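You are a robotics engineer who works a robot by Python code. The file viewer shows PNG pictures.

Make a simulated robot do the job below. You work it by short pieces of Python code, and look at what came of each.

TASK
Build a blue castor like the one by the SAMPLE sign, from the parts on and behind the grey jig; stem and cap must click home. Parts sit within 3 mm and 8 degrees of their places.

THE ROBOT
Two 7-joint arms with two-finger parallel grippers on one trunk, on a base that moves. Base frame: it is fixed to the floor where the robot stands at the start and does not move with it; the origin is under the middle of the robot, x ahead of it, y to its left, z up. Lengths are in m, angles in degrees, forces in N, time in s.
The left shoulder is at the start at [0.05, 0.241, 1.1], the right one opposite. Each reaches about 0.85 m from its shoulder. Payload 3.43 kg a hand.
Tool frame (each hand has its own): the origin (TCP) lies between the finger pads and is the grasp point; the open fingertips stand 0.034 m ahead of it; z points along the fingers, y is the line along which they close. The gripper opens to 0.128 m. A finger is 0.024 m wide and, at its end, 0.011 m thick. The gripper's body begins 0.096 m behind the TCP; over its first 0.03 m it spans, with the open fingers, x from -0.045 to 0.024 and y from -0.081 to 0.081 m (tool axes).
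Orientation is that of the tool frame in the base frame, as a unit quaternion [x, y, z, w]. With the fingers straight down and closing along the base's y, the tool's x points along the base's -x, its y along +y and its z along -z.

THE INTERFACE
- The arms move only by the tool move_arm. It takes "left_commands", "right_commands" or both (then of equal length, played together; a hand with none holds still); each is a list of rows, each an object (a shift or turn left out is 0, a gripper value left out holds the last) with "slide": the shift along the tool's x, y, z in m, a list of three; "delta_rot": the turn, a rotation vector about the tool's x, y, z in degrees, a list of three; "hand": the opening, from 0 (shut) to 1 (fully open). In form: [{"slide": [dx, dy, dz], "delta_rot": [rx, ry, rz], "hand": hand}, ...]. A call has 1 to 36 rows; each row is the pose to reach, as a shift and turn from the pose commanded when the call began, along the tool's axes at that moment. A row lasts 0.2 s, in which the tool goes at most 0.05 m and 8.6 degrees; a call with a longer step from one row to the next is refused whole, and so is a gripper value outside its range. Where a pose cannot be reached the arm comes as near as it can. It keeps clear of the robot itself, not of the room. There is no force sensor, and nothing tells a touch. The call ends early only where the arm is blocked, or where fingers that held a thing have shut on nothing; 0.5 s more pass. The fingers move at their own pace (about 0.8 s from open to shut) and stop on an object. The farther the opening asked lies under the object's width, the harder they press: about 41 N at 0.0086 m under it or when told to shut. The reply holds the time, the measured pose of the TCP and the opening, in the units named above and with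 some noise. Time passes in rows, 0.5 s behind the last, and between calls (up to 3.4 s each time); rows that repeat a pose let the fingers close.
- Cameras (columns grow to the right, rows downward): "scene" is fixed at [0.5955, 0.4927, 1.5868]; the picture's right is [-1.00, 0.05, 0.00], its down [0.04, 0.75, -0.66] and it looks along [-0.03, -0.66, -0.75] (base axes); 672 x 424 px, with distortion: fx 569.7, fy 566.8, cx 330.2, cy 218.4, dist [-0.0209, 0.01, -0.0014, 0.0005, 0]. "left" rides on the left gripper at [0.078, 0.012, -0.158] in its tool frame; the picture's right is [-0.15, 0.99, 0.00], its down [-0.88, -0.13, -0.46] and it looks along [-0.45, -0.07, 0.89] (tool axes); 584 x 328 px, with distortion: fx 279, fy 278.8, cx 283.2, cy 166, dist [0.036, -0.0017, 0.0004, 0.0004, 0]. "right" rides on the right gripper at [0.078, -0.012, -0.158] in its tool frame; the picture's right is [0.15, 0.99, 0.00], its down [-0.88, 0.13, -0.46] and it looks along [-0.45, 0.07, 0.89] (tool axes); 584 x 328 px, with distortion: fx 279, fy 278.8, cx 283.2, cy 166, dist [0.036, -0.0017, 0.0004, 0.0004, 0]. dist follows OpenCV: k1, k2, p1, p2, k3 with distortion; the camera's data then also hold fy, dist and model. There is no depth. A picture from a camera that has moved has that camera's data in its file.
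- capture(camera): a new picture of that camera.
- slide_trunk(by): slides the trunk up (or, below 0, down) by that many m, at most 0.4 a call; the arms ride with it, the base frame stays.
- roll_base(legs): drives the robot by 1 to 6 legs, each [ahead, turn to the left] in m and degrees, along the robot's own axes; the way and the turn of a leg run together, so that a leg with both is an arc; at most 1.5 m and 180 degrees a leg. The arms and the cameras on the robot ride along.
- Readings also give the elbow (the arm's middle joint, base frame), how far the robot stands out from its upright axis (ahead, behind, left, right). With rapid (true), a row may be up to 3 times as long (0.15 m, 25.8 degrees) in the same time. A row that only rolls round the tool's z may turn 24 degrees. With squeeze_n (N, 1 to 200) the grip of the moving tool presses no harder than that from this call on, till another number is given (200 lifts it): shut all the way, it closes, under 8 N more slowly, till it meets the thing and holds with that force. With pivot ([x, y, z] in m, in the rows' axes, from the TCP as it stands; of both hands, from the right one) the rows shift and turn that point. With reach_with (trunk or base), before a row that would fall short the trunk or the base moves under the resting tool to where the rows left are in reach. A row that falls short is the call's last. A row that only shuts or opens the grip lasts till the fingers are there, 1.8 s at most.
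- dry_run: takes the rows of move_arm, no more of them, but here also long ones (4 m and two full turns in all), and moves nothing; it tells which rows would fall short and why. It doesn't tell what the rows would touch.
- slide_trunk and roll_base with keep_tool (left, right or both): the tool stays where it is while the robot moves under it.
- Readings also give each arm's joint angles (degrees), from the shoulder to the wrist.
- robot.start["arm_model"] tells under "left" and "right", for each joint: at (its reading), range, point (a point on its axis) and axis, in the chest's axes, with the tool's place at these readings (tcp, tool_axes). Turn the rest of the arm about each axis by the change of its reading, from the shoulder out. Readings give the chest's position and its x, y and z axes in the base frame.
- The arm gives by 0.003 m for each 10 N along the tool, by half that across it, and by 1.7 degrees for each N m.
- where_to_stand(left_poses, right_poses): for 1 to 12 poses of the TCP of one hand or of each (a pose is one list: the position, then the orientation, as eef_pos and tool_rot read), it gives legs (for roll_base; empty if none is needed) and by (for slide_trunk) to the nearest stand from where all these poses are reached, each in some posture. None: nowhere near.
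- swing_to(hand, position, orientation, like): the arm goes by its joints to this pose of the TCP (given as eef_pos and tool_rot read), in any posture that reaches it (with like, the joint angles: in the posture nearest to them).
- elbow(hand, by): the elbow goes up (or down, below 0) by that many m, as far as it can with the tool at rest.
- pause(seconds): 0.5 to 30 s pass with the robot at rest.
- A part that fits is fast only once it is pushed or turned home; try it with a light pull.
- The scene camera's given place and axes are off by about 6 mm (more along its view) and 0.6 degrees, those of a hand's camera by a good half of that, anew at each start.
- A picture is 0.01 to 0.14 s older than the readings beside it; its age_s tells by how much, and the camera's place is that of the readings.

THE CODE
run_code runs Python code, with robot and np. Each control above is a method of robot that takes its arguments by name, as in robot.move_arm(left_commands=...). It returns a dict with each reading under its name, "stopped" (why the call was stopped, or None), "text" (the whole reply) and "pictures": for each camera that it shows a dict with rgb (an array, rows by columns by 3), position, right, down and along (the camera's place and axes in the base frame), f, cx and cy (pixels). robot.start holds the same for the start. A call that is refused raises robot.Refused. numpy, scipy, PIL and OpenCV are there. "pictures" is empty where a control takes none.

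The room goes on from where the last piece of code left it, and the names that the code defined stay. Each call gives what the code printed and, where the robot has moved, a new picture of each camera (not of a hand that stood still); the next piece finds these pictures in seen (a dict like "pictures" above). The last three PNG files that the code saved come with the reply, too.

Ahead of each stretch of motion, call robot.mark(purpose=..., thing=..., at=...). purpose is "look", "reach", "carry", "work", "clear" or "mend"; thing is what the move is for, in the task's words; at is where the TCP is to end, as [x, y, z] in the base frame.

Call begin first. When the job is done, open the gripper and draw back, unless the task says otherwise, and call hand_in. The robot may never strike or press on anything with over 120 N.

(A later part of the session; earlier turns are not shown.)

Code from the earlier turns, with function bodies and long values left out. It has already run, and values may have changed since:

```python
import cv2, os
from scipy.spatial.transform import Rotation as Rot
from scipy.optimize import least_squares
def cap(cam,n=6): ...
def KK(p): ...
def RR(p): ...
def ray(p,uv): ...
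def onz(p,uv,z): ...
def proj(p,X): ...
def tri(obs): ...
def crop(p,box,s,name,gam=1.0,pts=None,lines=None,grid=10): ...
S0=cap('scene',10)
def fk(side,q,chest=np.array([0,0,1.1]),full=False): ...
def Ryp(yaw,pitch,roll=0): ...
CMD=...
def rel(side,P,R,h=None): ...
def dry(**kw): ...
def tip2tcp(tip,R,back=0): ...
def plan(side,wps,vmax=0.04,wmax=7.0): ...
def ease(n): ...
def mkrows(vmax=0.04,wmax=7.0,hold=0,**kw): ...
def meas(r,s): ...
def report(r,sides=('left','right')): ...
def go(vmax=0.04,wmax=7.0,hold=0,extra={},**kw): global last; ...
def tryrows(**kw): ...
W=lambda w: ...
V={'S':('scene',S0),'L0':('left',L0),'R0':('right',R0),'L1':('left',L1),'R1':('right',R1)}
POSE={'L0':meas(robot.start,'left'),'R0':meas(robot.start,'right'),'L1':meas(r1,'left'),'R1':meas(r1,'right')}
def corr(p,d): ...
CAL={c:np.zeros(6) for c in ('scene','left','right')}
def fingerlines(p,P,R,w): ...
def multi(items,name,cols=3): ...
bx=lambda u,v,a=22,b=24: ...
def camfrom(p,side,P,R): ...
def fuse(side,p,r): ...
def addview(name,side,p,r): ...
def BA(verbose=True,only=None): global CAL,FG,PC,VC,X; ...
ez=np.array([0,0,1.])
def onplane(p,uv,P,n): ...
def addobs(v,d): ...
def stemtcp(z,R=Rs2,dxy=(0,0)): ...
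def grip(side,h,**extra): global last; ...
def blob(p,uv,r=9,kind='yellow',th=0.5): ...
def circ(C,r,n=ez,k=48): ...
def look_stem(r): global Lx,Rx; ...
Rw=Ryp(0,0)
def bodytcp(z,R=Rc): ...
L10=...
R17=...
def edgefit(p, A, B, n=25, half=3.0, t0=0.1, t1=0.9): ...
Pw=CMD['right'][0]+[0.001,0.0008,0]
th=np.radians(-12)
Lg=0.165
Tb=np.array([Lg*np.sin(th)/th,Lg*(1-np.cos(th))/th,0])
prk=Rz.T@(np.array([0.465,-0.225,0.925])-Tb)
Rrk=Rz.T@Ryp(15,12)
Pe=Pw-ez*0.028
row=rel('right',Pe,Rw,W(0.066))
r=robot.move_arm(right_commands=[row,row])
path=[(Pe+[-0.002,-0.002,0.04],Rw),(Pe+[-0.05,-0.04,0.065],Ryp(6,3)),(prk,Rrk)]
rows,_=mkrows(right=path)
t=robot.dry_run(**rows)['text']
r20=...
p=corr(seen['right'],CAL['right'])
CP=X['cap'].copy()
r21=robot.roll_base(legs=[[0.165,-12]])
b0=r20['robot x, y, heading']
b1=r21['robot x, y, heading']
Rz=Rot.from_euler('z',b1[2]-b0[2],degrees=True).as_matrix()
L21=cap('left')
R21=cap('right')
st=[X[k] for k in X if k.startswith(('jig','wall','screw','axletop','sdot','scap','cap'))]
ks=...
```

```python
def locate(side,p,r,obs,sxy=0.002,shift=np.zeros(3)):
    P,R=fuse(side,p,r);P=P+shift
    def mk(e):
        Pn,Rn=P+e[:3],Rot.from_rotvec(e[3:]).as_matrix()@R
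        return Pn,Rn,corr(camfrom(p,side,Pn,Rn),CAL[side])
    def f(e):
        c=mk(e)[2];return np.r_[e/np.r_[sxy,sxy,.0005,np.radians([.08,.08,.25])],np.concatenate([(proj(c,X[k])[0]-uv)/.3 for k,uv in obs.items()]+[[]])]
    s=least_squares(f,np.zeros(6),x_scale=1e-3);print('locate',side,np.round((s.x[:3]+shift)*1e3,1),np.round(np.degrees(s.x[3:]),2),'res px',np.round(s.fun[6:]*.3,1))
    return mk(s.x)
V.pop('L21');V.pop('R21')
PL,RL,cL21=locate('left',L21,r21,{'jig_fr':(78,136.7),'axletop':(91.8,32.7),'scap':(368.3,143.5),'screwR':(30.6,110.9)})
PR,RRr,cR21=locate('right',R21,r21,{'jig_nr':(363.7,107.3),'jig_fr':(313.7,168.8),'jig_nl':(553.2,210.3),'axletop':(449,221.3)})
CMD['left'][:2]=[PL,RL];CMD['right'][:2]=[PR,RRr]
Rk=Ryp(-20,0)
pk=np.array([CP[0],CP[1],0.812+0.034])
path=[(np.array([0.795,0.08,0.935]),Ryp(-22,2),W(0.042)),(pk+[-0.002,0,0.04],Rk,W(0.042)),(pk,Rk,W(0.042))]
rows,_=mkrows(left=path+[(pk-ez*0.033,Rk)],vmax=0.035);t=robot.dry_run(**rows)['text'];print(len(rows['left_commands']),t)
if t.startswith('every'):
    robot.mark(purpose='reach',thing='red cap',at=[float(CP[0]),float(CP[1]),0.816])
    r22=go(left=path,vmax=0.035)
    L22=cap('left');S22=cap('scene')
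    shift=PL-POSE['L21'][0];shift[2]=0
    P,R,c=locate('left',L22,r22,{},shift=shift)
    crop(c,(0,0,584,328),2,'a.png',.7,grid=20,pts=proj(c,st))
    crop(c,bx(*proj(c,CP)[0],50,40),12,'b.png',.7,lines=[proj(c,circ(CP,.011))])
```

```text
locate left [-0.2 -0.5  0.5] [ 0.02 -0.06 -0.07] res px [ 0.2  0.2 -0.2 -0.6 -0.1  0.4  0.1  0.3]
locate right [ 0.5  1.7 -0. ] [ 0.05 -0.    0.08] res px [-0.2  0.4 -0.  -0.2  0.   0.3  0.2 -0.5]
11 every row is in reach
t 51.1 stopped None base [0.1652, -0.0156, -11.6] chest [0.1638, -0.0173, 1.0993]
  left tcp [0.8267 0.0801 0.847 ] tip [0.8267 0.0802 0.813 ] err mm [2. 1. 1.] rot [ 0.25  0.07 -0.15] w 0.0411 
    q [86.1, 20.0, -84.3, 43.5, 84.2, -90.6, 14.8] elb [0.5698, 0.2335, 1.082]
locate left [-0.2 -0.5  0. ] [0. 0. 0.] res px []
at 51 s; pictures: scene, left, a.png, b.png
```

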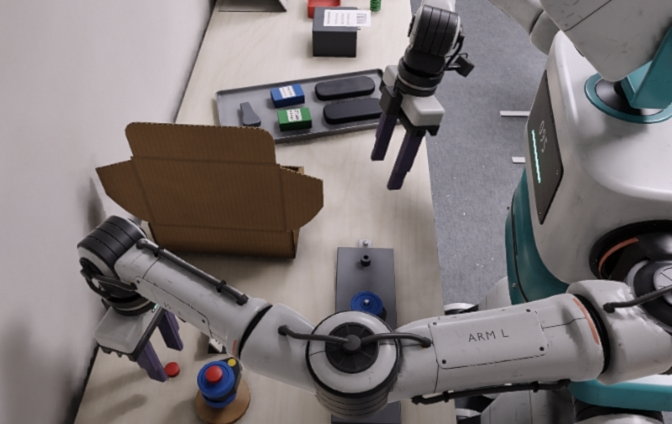

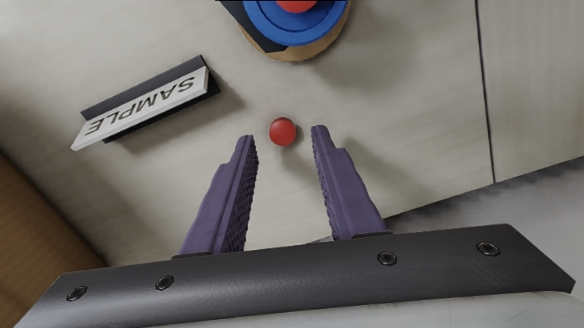

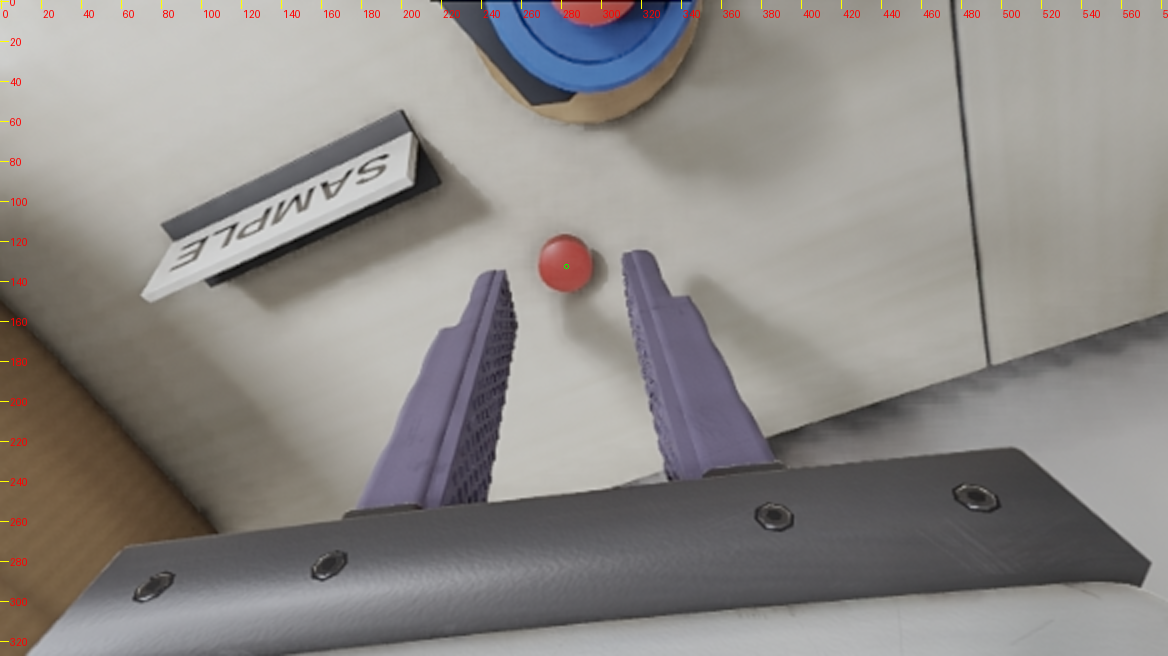

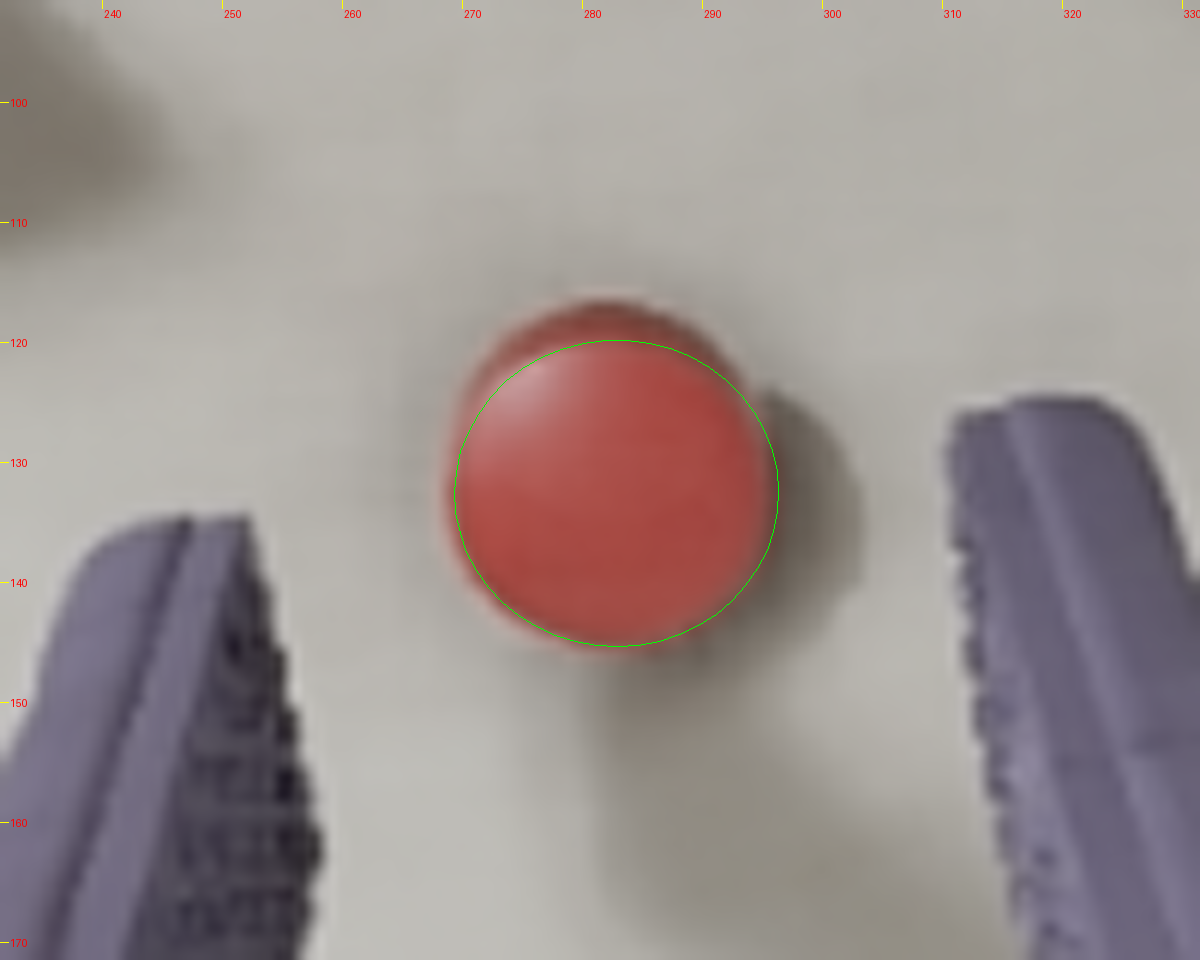

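```python
cp=onz(c,(282.1,132.9),CP[2]);tip=P+0.034*R[:,2];print(cp,tip)
d=np.array([cp[0],cp[1],0.7815])-tip;print(d)
Rk2=Rot.from_rotvec([-0.2,-0.05,0],degrees=True).as_matrix()@Rk
pk2=CMD['left'][0]+d
robot.mark(purpose='reach',thing='red cap',at=[float(x) for x in pk2])
r23=go(left=[(pk2,Rk2,W(0.036))],vmax=0.012)
L23=cap('left');S23=cap('scene');P23,R23,c23=locate('left',L23,r23,{},shift=shift)
b=blob(L23,(283,147),22,'red');print(b,proj(c23,cp),'tip',P23+0.034*R23[:,2])
crop(c23,bx(283,145,50,40),10,'a.png',.7,lines=[proj(c23,circ(cp,.011))])
if np.linalg.norm(proj(c23,cp)[0]-b[0])<4:
    r24=grip('left',0,squeeze_n=200)
    L24=cap('left');crop(L24,bx(283,145,50,40),10,'b.png',.7);print(blob(L24,(283,147),22,'red'))
```

```text
[0.8244 0.0786 0.7895] [0.8257 0.0791 0.8123]
[-0.0013 -0.0005 -0.0308]
t 52.3 stopped None base [0.1652, -0.0156, -11.6] chest [0.1638, -0.0173, 1.0993]
  left tcp [0.8251 0.0796 0.8158] tip [0.8251 0.0794 0.7818] err mm [1.7 1.  0.6] rot [-0.14  0.11 -0.15] w 0.0369 
    q [83.0, 20.0, -84.0, 43.7, 83.2, -87.7, 14.9] elb [0.5695, 0.2382, 1.0658]
locate left [-0.2 -0.5  0. ] [0. 0. 0.] res px []
((np.float64(285.52), np.float64(147.53)), array([29.2711, 31.5817])) [[284.5123 148.8334]] tip [0.8241 0.078  0.7817]
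t 53.0 stopped None base [0.1652, -0.0156, -11.6] chest [0.1638, -0.0173, 1.0993]
  left tcp [0.8251 0.0797 0.8158] tip [0.8251 0.0795 0.7818] err mm [1.7 1.1 0.6] rot [-0.14  0.11 -0.15] w 0.0205 
    q [83.0, 20.1, -84.0, 43.7, 83.2, -87.6, 14.9] elb [0.5695, 0.2382, 1.0658]
((np.float64(285.31), np.float64(146.37)), array([21.6435, 33.7548]))
at 53 s; pictures: scene, left, a.png, b.png
```

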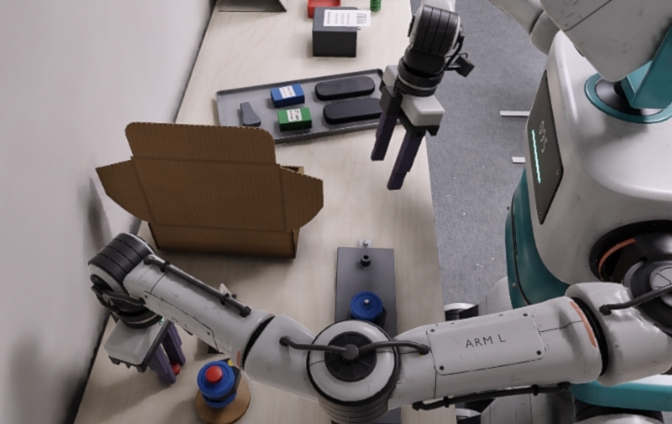

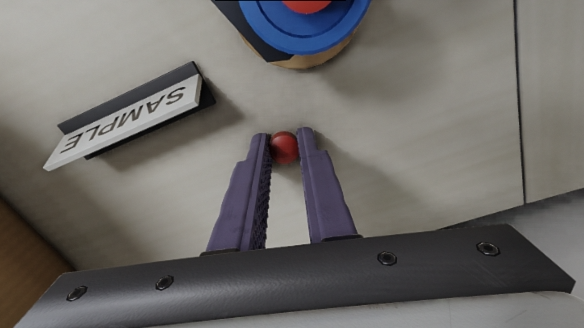

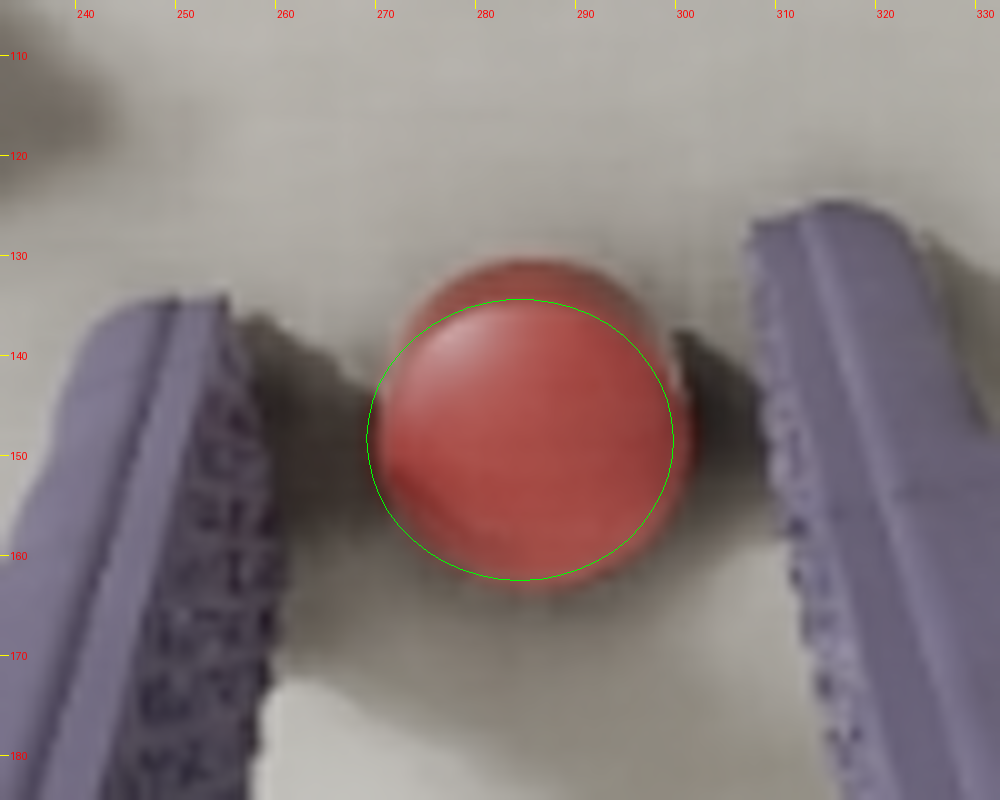

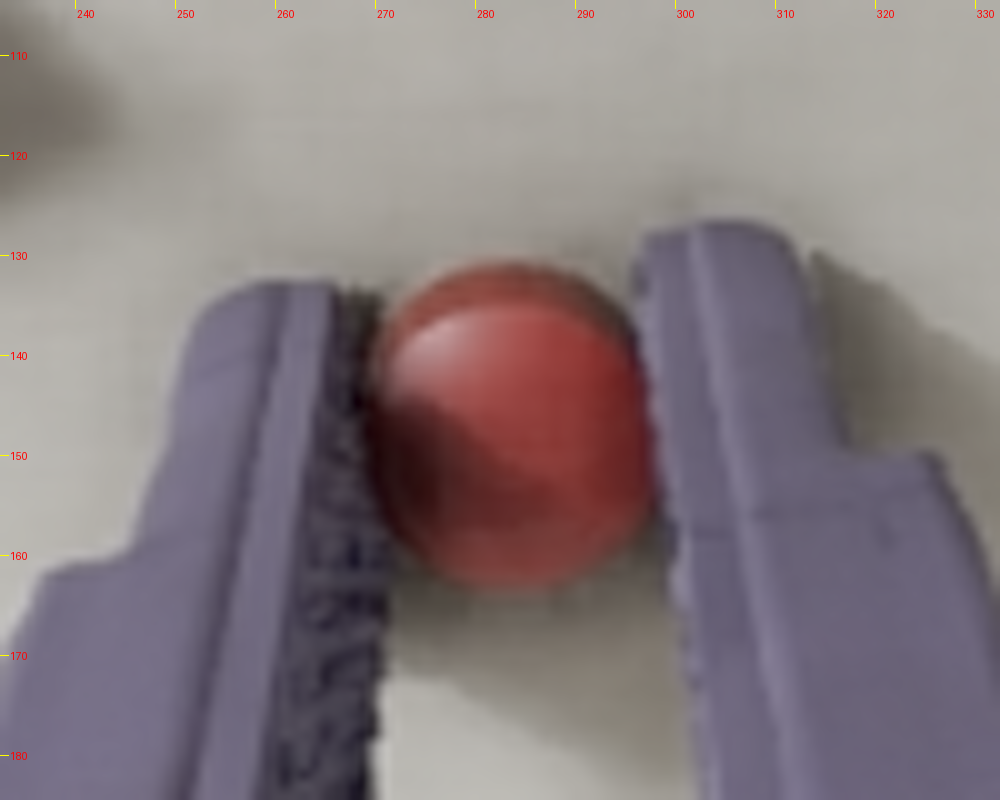

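```python
capT=R23.T@(onz(c23,(284.2,149.6),0.7896)-P23);upT=R23.T@ez;print(capT,upT)
Rf=Ryp(15,0)
pf=np.array([X['axletop'][0],X['axletop'][1],0.8424+0.0102+0.006])-Rf@capT
path=[(pk2+[0,-0.002,0.06],Rk2),(np.array([0.775,0.055,0.932]),Ryp(-14,0)),(np.array([0.555,0.015,0.915]),Ryp(12,0)),(pf,Rf)]
rows,_=mkrows(left=path+[(pf-ez*0.03,Rf)]);t=robot.dry_run(**rows)['text'];print(len(rows['left_commands']),t)
if t.startswith('every'):
    robot.mark(purpose='carry',thing='red cap onto the axle',at=[float(x) for x in pf])
    r25=go(left=path)
    L25=cap('left',8);R25=cap('right',8);S25=cap('scene')
    P,R,c=locate('left',L25,r25,{},shift=shift);print('cap top',P+R@capT-X['axletop'],'up',R@upT)
    WT=np.array([X['axletop'][0],X['axletop'][1],0.8335])
    crop(c,bx(283,135,55,50),11,'a.png',.7,lines=[proj(c,circ(WT,.0185)),proj(c,circ(P+R@capT,.011))])
    crop(c,(0,0,584,328),2,'b.png',.7,grid=20,pts=proj(c,st))
    multi([(R25,bx(445,215,40,40),9,.6),(S25,bx(366,305,40,40),9,.6)],'c.png',2)
```

```text
[-0.0006  0.0003  0.0261] [ 0.0001 -0.0064 -1.    ]
14 every row is in reach
t 56.1 stopped None base [0.1652, -0.0156, -11.6] chest [0.1634, -0.0168, 1.0978]
  left tcp [0.5245 0.0122 0.8853] tip [0.5246 0.0123 0.8513] err mm [1.4 3.2 0.6] rot [ 0.13 -0.1  -0.05] w 0.0204 
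    q [86.3, 33.7, -81.4, 122.1, 90.8, -97.3, 114.7] elb [0.554, 0.3077, 1.0864]
locate left [-0.2 -0.5  0. ] [0. 0. 0.] res px []
cap top [0.0007 0.0024 0.0168] up [ 0.0008 -0.0078  1.    ]
at 56 s; pictures: scene, left, a.png, b.png, c.png
```

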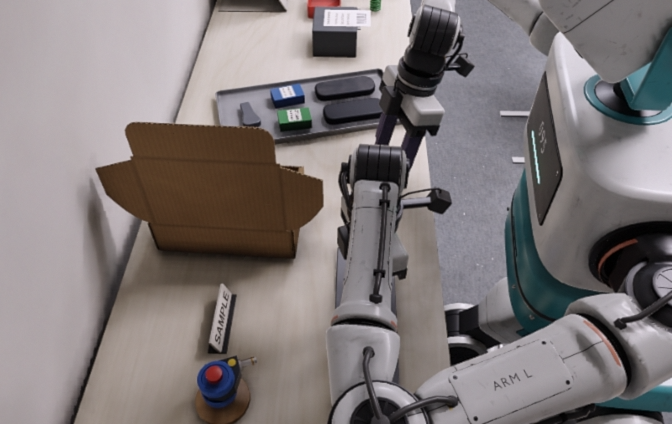

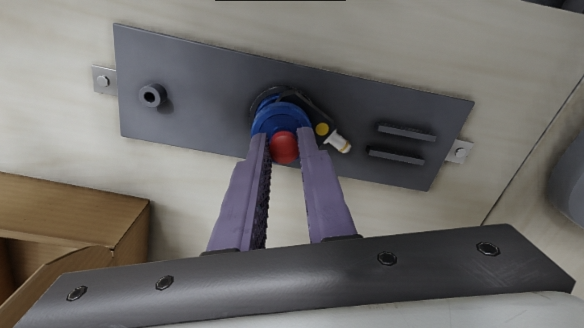

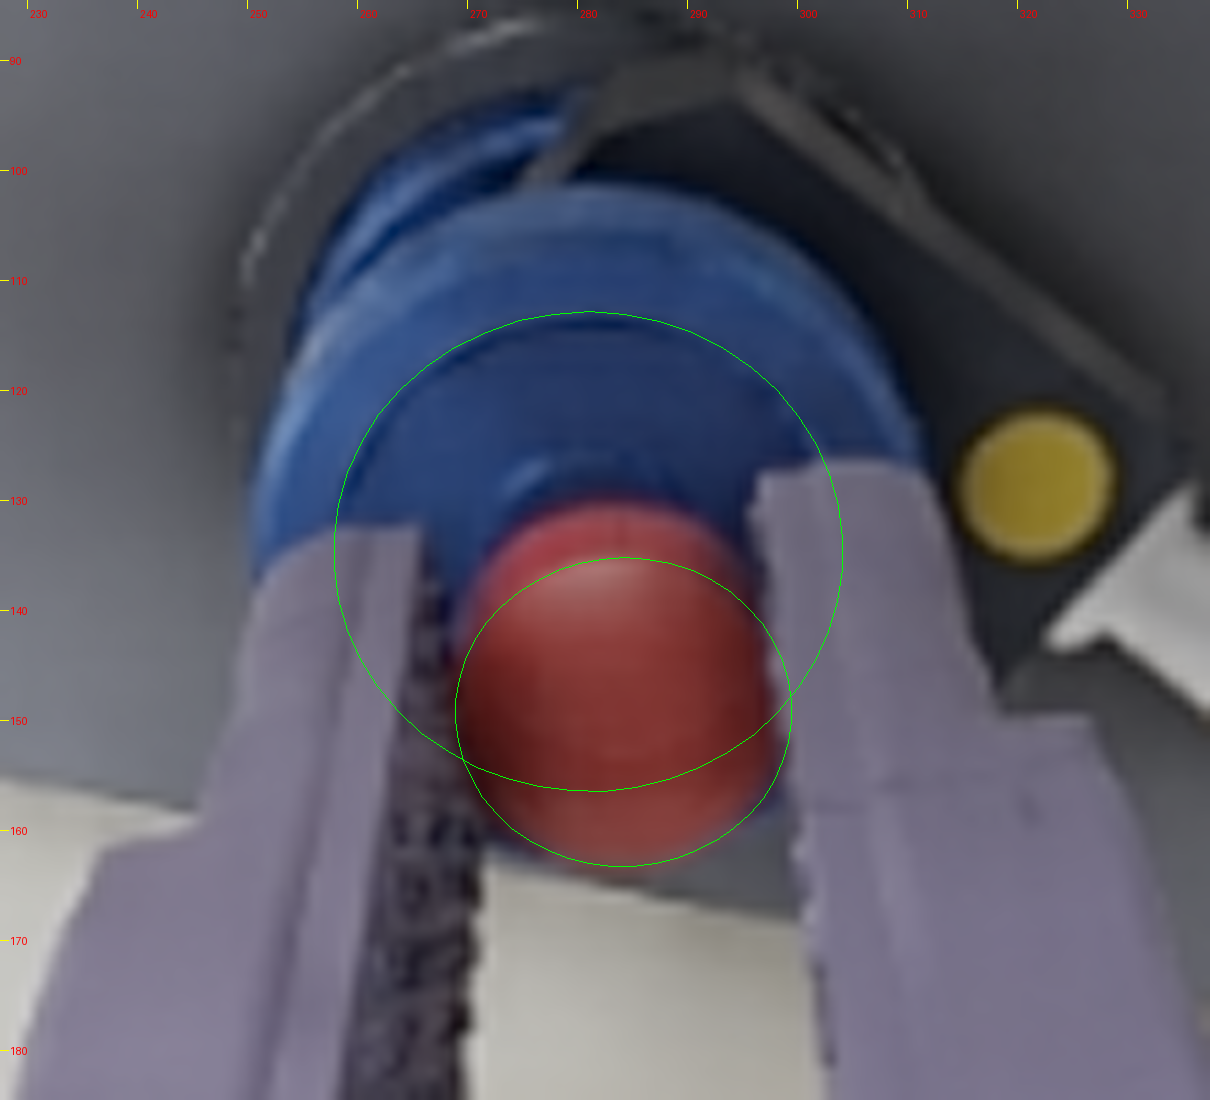

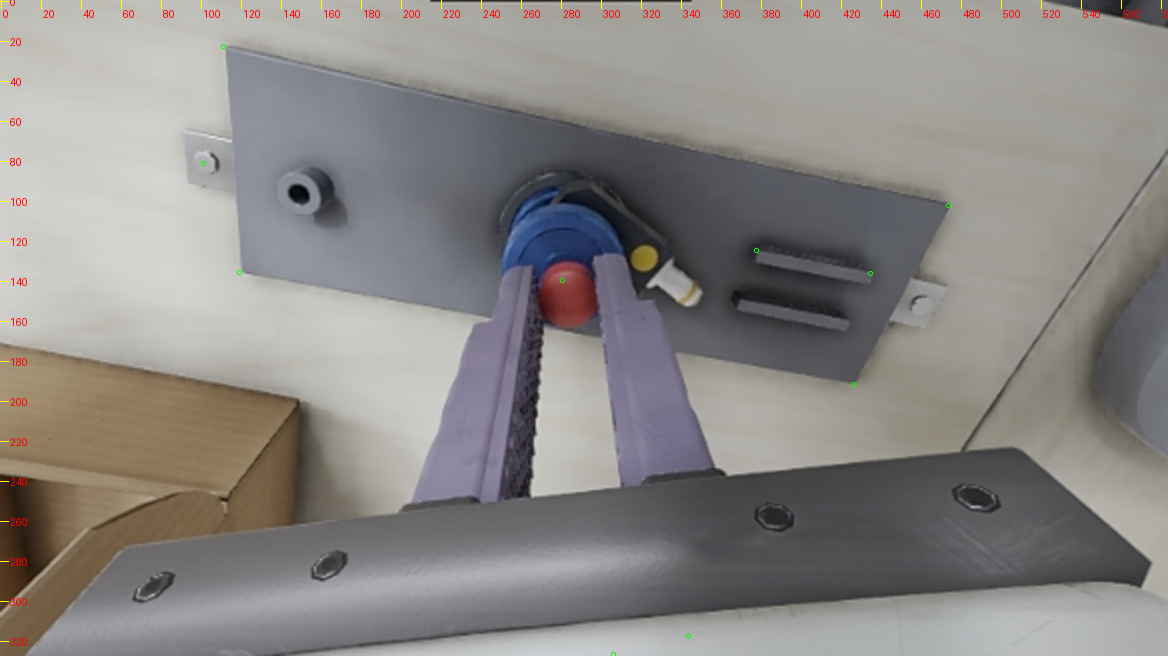

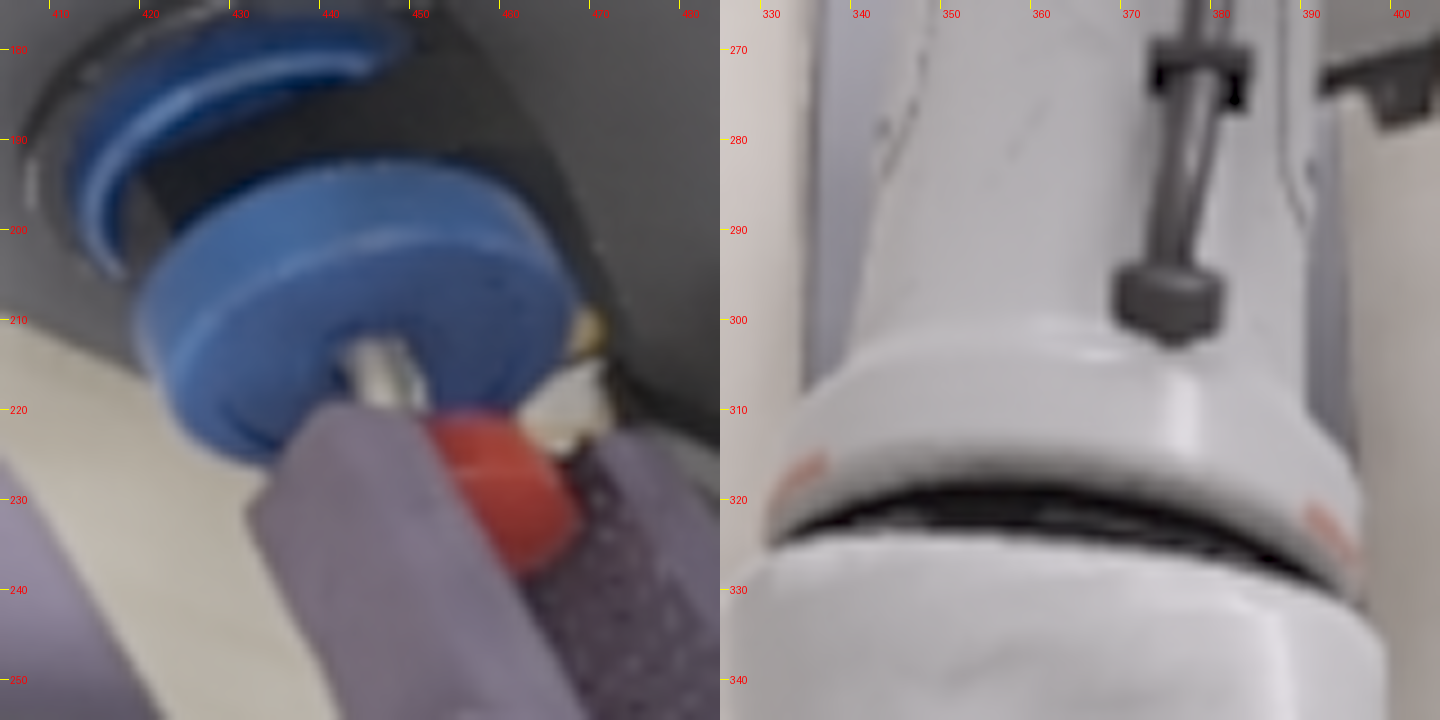

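```python
ks=['jig_nr','jig_fr','jig_nl','jig_fl','screwR','wall_r']
multi([(c,bx(*proj(c,X[k])[0],16,16),12,.7,dict(pts=proj(c,X[k]),grid=5)) for k in ks],'a.png')
print('holder',blob(L25,(148,96),8,'dark'),blob(R17,(151,93),8,'dark'),blob(L21,(44,93),7,'dark'),blob(L10,(212,28),7,'dark'))
g=lambda p:cv2.cvtColor(p['rgbf'].astype(np.float32),cv2.COLOR_RGB2GRAY)
print('right cam drift',cv2.phaseCorrelate(g(R21)[85:135,345:400],g(R25)[85:135,345:400]),cv2.phaseCorrelate(g(R21)[185:240,510:570],g(R25)[185:240,510:570]))
```

```text
holder ((np.float64(149.07), np.float64(96.56)), array([ 9.2804, 11.8506])) ((np.float64(151.84), np.float64(93.42)), array([ 9.1538, 11.823 ])) ((np.float64(43.58), np.float64(93.68)), array([ 6.6623, 11.1278])) ((np.float64(212.3), np.float64(28.11)), array([ 9.6565, 10.4803]))
right cam drift ((0.039456393949759416, -0.3211528466399578), 0.9813735010226567) ((0.10017508760664029, -0.23442373926138416), 0.940649885336558)
at 56 s; pictures: a.png
```

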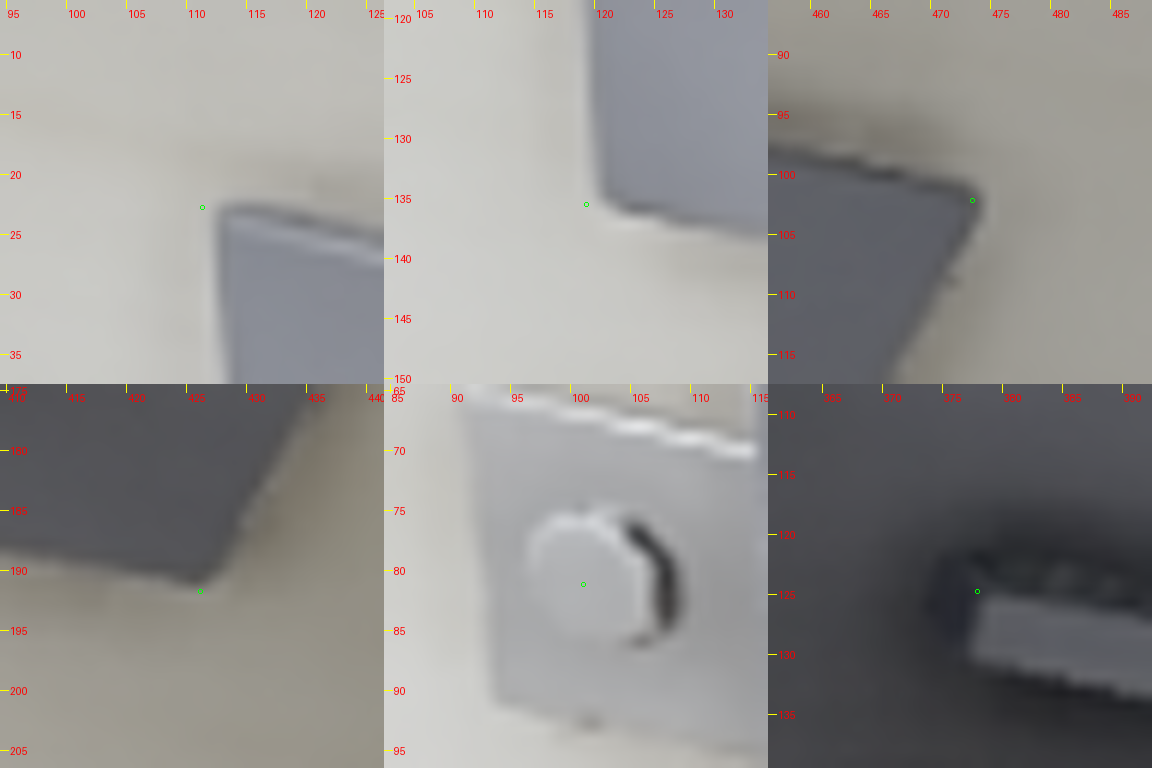

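```python
P,R,c=locate('left',L25,r25,{'jig_nr':(112.3,22.7),'jig_fr':(120.3,135.9),'jig_nl':(475,101.3),'jig_fl':(427,191.8),'screwR':(101.5,80.9),'wall_r':(378.4,124.7)},shift=shift)
ct=P+R@capT;print('cap top - axle top',ct-X['axletop'],'up',R@upT)
cr=dict(cR21,rgbf=R25['rgbf'],cx=283.27,cy=165.72)
crop(cr,(425,200,480,250),18,'a.png',.6,lines=[proj(cr,circ(ct,.011)),proj(cr,circ(ct-ez*.0102,.011)),proj(cr,circ(X['axletop']-ez*.0015,.004)),proj(cr,circ(WT,.004))])
crop(c,bx(283,130,40,40),14,'b.png',.6,lines=[proj(c,circ(WT,.018)),proj(c,circ(WT-ez*.001,.0248)),proj(c,circ(ct,.011)),proj(c,circ(ct-ez*.0102,.011))])
```

```text
locate left [ 0.1 -1.  -0.2] [-0.04  0.   -0.08] res px [-0.3  0.  -0.2 -0.3 -0.3  0.4  0.2 -0.3  0.3  0.3  0.4 -0.2]
cap top - axle top [0.001  0.0019 0.0167] up [ 0.0008 -0.0071  1.    ]
at 56 s; pictures: a.png, b.png
```

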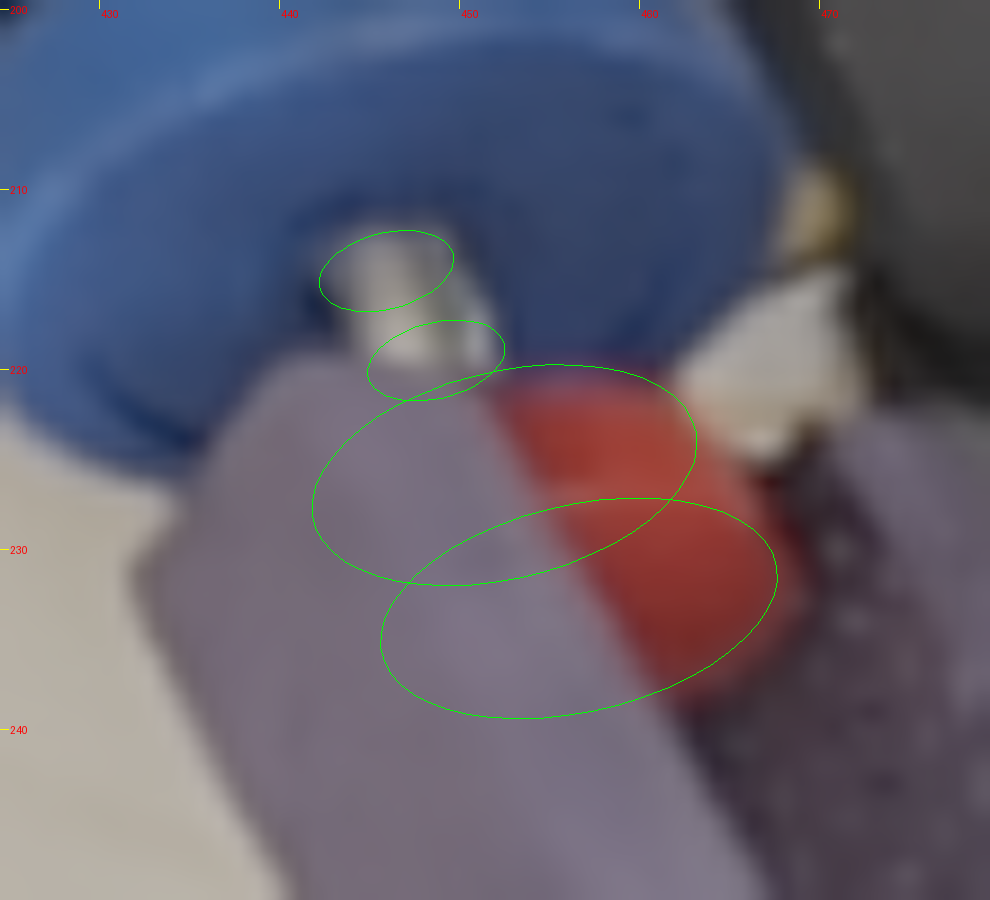

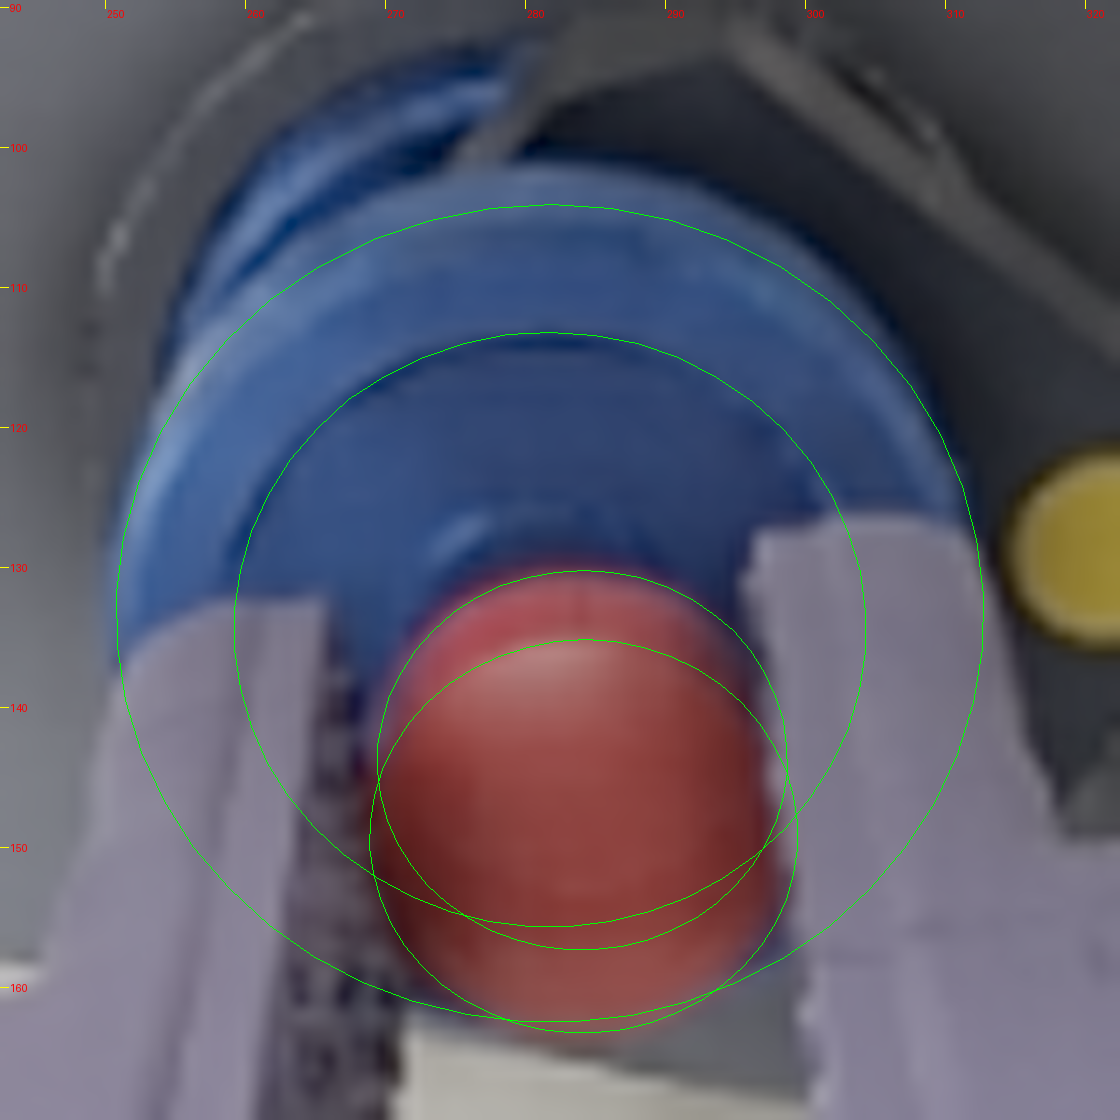

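```python
Pf=CMD['left'][0]+[-0.0008,-0.002,0]
shift2=P-fuse('left',L25,r25)[0]
robot.mark(purpose='carry',thing='red cap onto the axle',at=[float(x) for x in Pf-ez*0.0105])
r26=go(left=[(Pf-ez*0.003,Rf),(Pf-ez*0.0105,Rf)],vmax=0.003)
ref={'jig_nr':(112.3,22.7),'jig_fr':(120.3,135.9),'jig_nl':(475,101.3),'jig_fl':(427,191.8),'screwR':(101.5,80.9)}
c25=c
def look_cap(r):
    global Lx,Rx
    Lx=cap('left',5);Rx=cap('right',5)
    P,R=fuse('left',Lx,r);c0=corr(camfrom(Lx,'left',P+shift2,R),CAL['left'])
    g8=lambda p:cv2.cvtColor(p['rgb'],cv2.COLOR_RGB2GRAY)
    pl_=[X[k] for k in ('jig_nr','jig_fr','jig_nl','jig_fl')]
    Hm=cv2.getPerspectiveTransform(proj(c25,pl_).astype(np.float32),proj(c0,pl_).astype(np.float32))
    wr=cv2.warpPerspective(g(L25),Hm,(584,328),flags=cv2.INTER_CUBIC);obs={}
    for k,uv in ref.items():
        q=cv2.perspectiveTransform(np.array([[uv]],np.float32),Hm)[0,0];u,v=int(q[0]),int(q[1]);h=min(12,v-3)
        M=np.eye(2,3,dtype=np.float32)
        try:
            _,M=cv2.findTransformECC(wr[v-h:v+h,u-12:u+12].copy(),g(Lx)[v-h:v+h,u-12:u+12].copy(),M,cv2.MOTION_TRANSLATION,(3,60,1e-5),None,3);obs[k]=q+M[:,2]
        except cv2.error: pass
    P,R,c=locate('left',Lx,r,obs,shift=shift2)
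    ct=P+R@capT;print('cap top z',round(ct[2],4),'off',np.round((ct-X['axletop'])*1e3,1),'tcp-cmd',np.round((P-CMD['left'][0])*1e3,1),'dot',blob(Lx,proj(c,[0.5188,0.0426,0.819])[0],10)[0],proj(c,[0.5188,0.0426,0.819])[0])
    multi([(Lx,bx(288,135,45,45),8,.6,dict(lines=[proj(c,circ(ct,.011))])),(Rx,bx(443,208,36,36),10,.6)],'a.png',2)
    return c
look_cap(r26)
```

```text
t 57.6 stopped None base [0.1652, -0.0156, -11.6] chest [0.163, -0.0167, 1.0979]
  left tcp [0.5243 0.0074 0.8778] tip [0.5244 0.0075 0.8438] err mm [2.  0.4 3.6] rot [ 0.13 -0.1  -0.05] w 0.0204 
    q [85.4, 33.0, -82.1, 121.7, 89.5, -96.6, 114.9] elb [0.5561, 0.3045, 1.0789]
locate left [-0.4 -0.9 -0.1] [ 0.01 -0.   -0.08] res px [-0.2  0.1 -0.2 -0.2 -0.3  0.4  0.6 -0.3  0.3 -0.1]
cap top z 0.8515 off [ 0.9 -2.4  9.1] tcp-cmd [ 1.7 -0.4  3.4] dot (np.float64(328.37), np.float64(132.44)) [327.7853 131.6304]
at 58 s; pictures: scene, left, a.png
```

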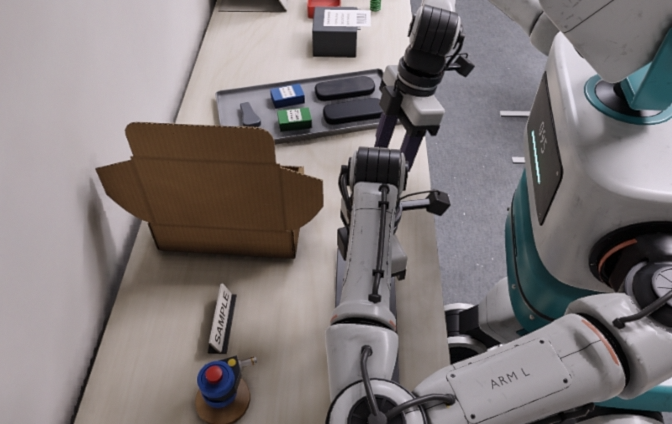

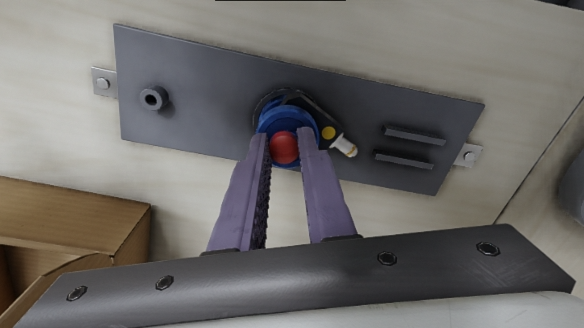

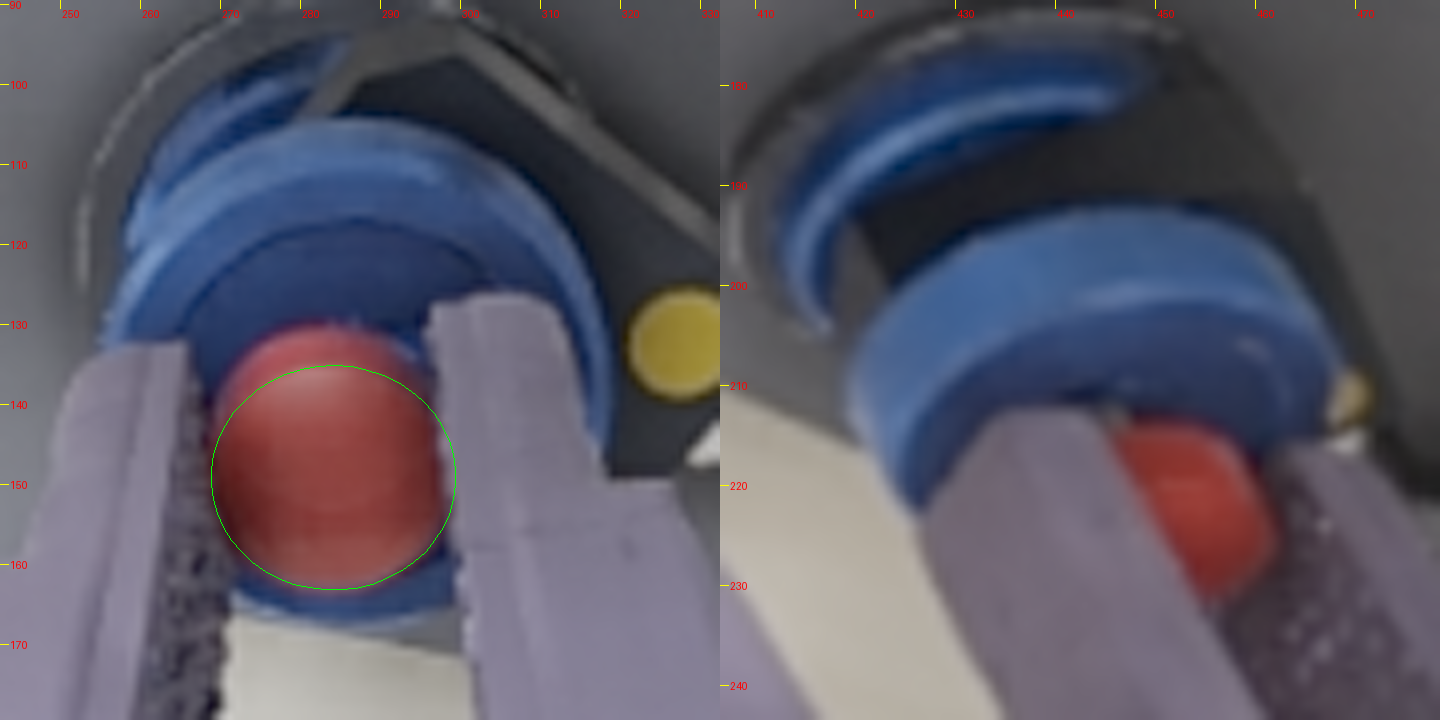

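```python
Pg=Pf+[-0.0009,0.0019,0]
robot.mark(purpose='mend',thing='red cap: centre it on the axle again',at=[float(x) for x in Pg-ez*0.0068])
r27=go(left=[(Pf-ez*0.0068,Rf),(Pg-ez*0.0068,Rf)],vmax=0.003)
c=look_cap(r27)
```

```text
t 58.3 stopped None base [0.1652, -0.0156, -11.6] chest [0.1634, -0.0166, 1.0977]
  left tcp [0.5226 0.0098 0.878 ] tip [0.5227 0.0099 0.844 ] err mm [1.2 0.9 0.1] rot [ 0.13 -0.1  -0.05] w 0.0204 
    q [85.4, 33.4, -82.0, 122.1, 89.6, -96.7, 114.9] elb [0.5566, 0.3071, 1.0793]
locate left [ 0.5 -0.4  0. ] [-0.04 -0.02 -0.15] res px [-0.1 -0.2 -0.2  0.3 -0.4  0.4  0.6 -0.4  0.2 -0.1]
cap top z 0.8518 off [-0.2 -0.2  9.4] tcp-cmd [ 1.5 -0.2  0. ] dot (np.float64(325.54), np.float64(133.33)) [324.9444 132.4362]
at 58 s; pictures: scene, a.png
```

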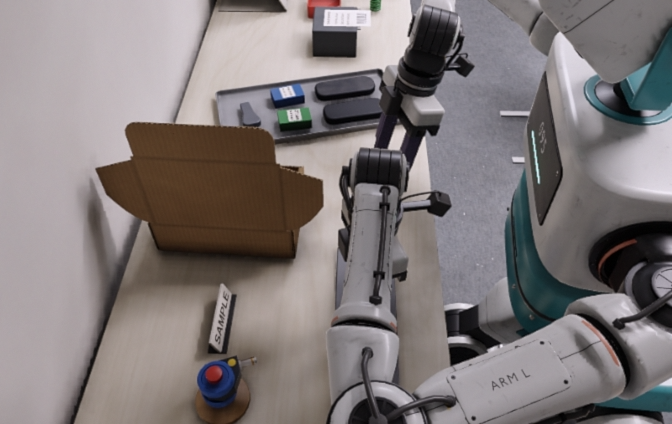

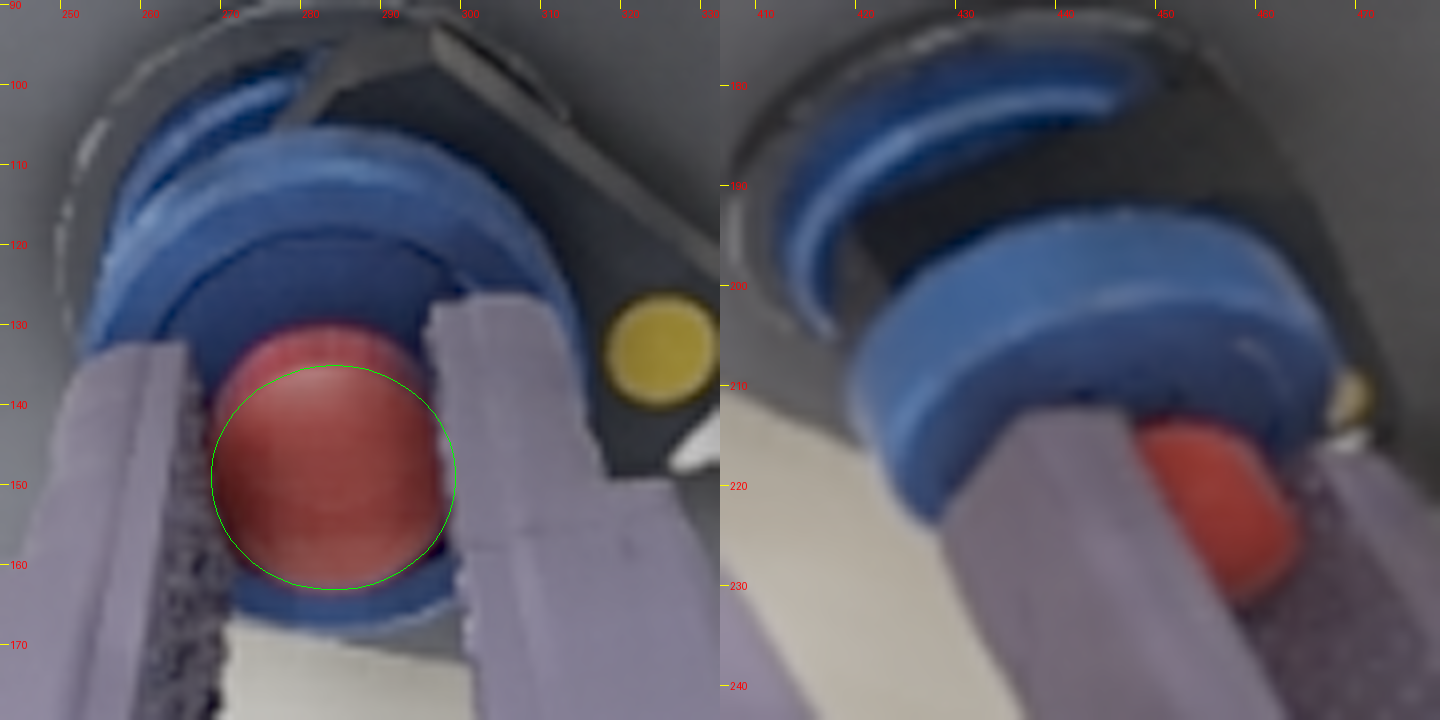

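```python
robot.mark(purpose='work',thing='red cap: press it home on the axle',at=[float(x) for x in Pg-ez*0.015])
r28=go(left=[(Pg-ez*0.0118,Rf)],vmax=0.003)
c=look_cap(r28)
import shutil;shutil.copy('a.png','b.png')
if fuse('left',Lx,r28)[0][2]<0.8752:
    r29=go(left=[(Pg-ez*0.025,Rf)],vmax=0.004,hold=1)
    c=look_cap(r29)
```

```text
t 59.1 stopped None base [0.1652, -0.0156, -11.6] chest [0.1633, -0.0167, 1.0983]
  left tcp [0.523  0.0088 0.8742] tip [0.523  0.0089 0.8402] err mm [ 1.6 -0.1  1.3] rot [ 0.24 -0.08 -0.05] w 0.0204 
    q [86.1, 33.5, -83.5, 122.1, 89.5, -95.5, 114.9] elb [0.5536, 0.3045, 1.084]
locate left [ 0.3 -0.1 -0.1] [ 0.    0.01 -0.18] res px [-0.3 -0.  -0.  -0.  -0.2  0.5  0.4 -0.3  0.3 -0.1]
cap top z 0.8479 off [-0.  -0.4  5.4] tcp-cmd [ 1.6 -0.4  1.1] dot (np.float64(325.89), np.float64(134.49)) [325.771  134.0399]
t 60.6 stopped None base [0.1652, -0.0156, -11.6] chest [0.1621, -0.017, 1.0988]
  left tcp [0.5225 0.01   0.8701] tip [0.5227 0.01   0.8361] err mm [ 1.1  1.1 10.4] rot [ 0.04 -0.34 -0.07] w 0.0204 
    q [85.4, 33.6, -83.8, 122.2, 88.5, -95.1, 114.8] elb [0.5544, 0.3091, 1.0786]
locate left [ 0.4 -0.9 -0.3] [-0.01 -0.   -0.07] res px [-0.1  0.1 -0.2 -0.  -0.2  0.3  0.4 -0.3  0.2 -0.1]
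cap top z 0.844 off [-0.1 -0.1  1.5] tcp-cmd [ 1.5  0.1 10.4] dot (np.float64(326.69), np.float64(136.12)) [326.1166 135.7414]
at 61 s; pictures: scene, left, b.png, a.png
```

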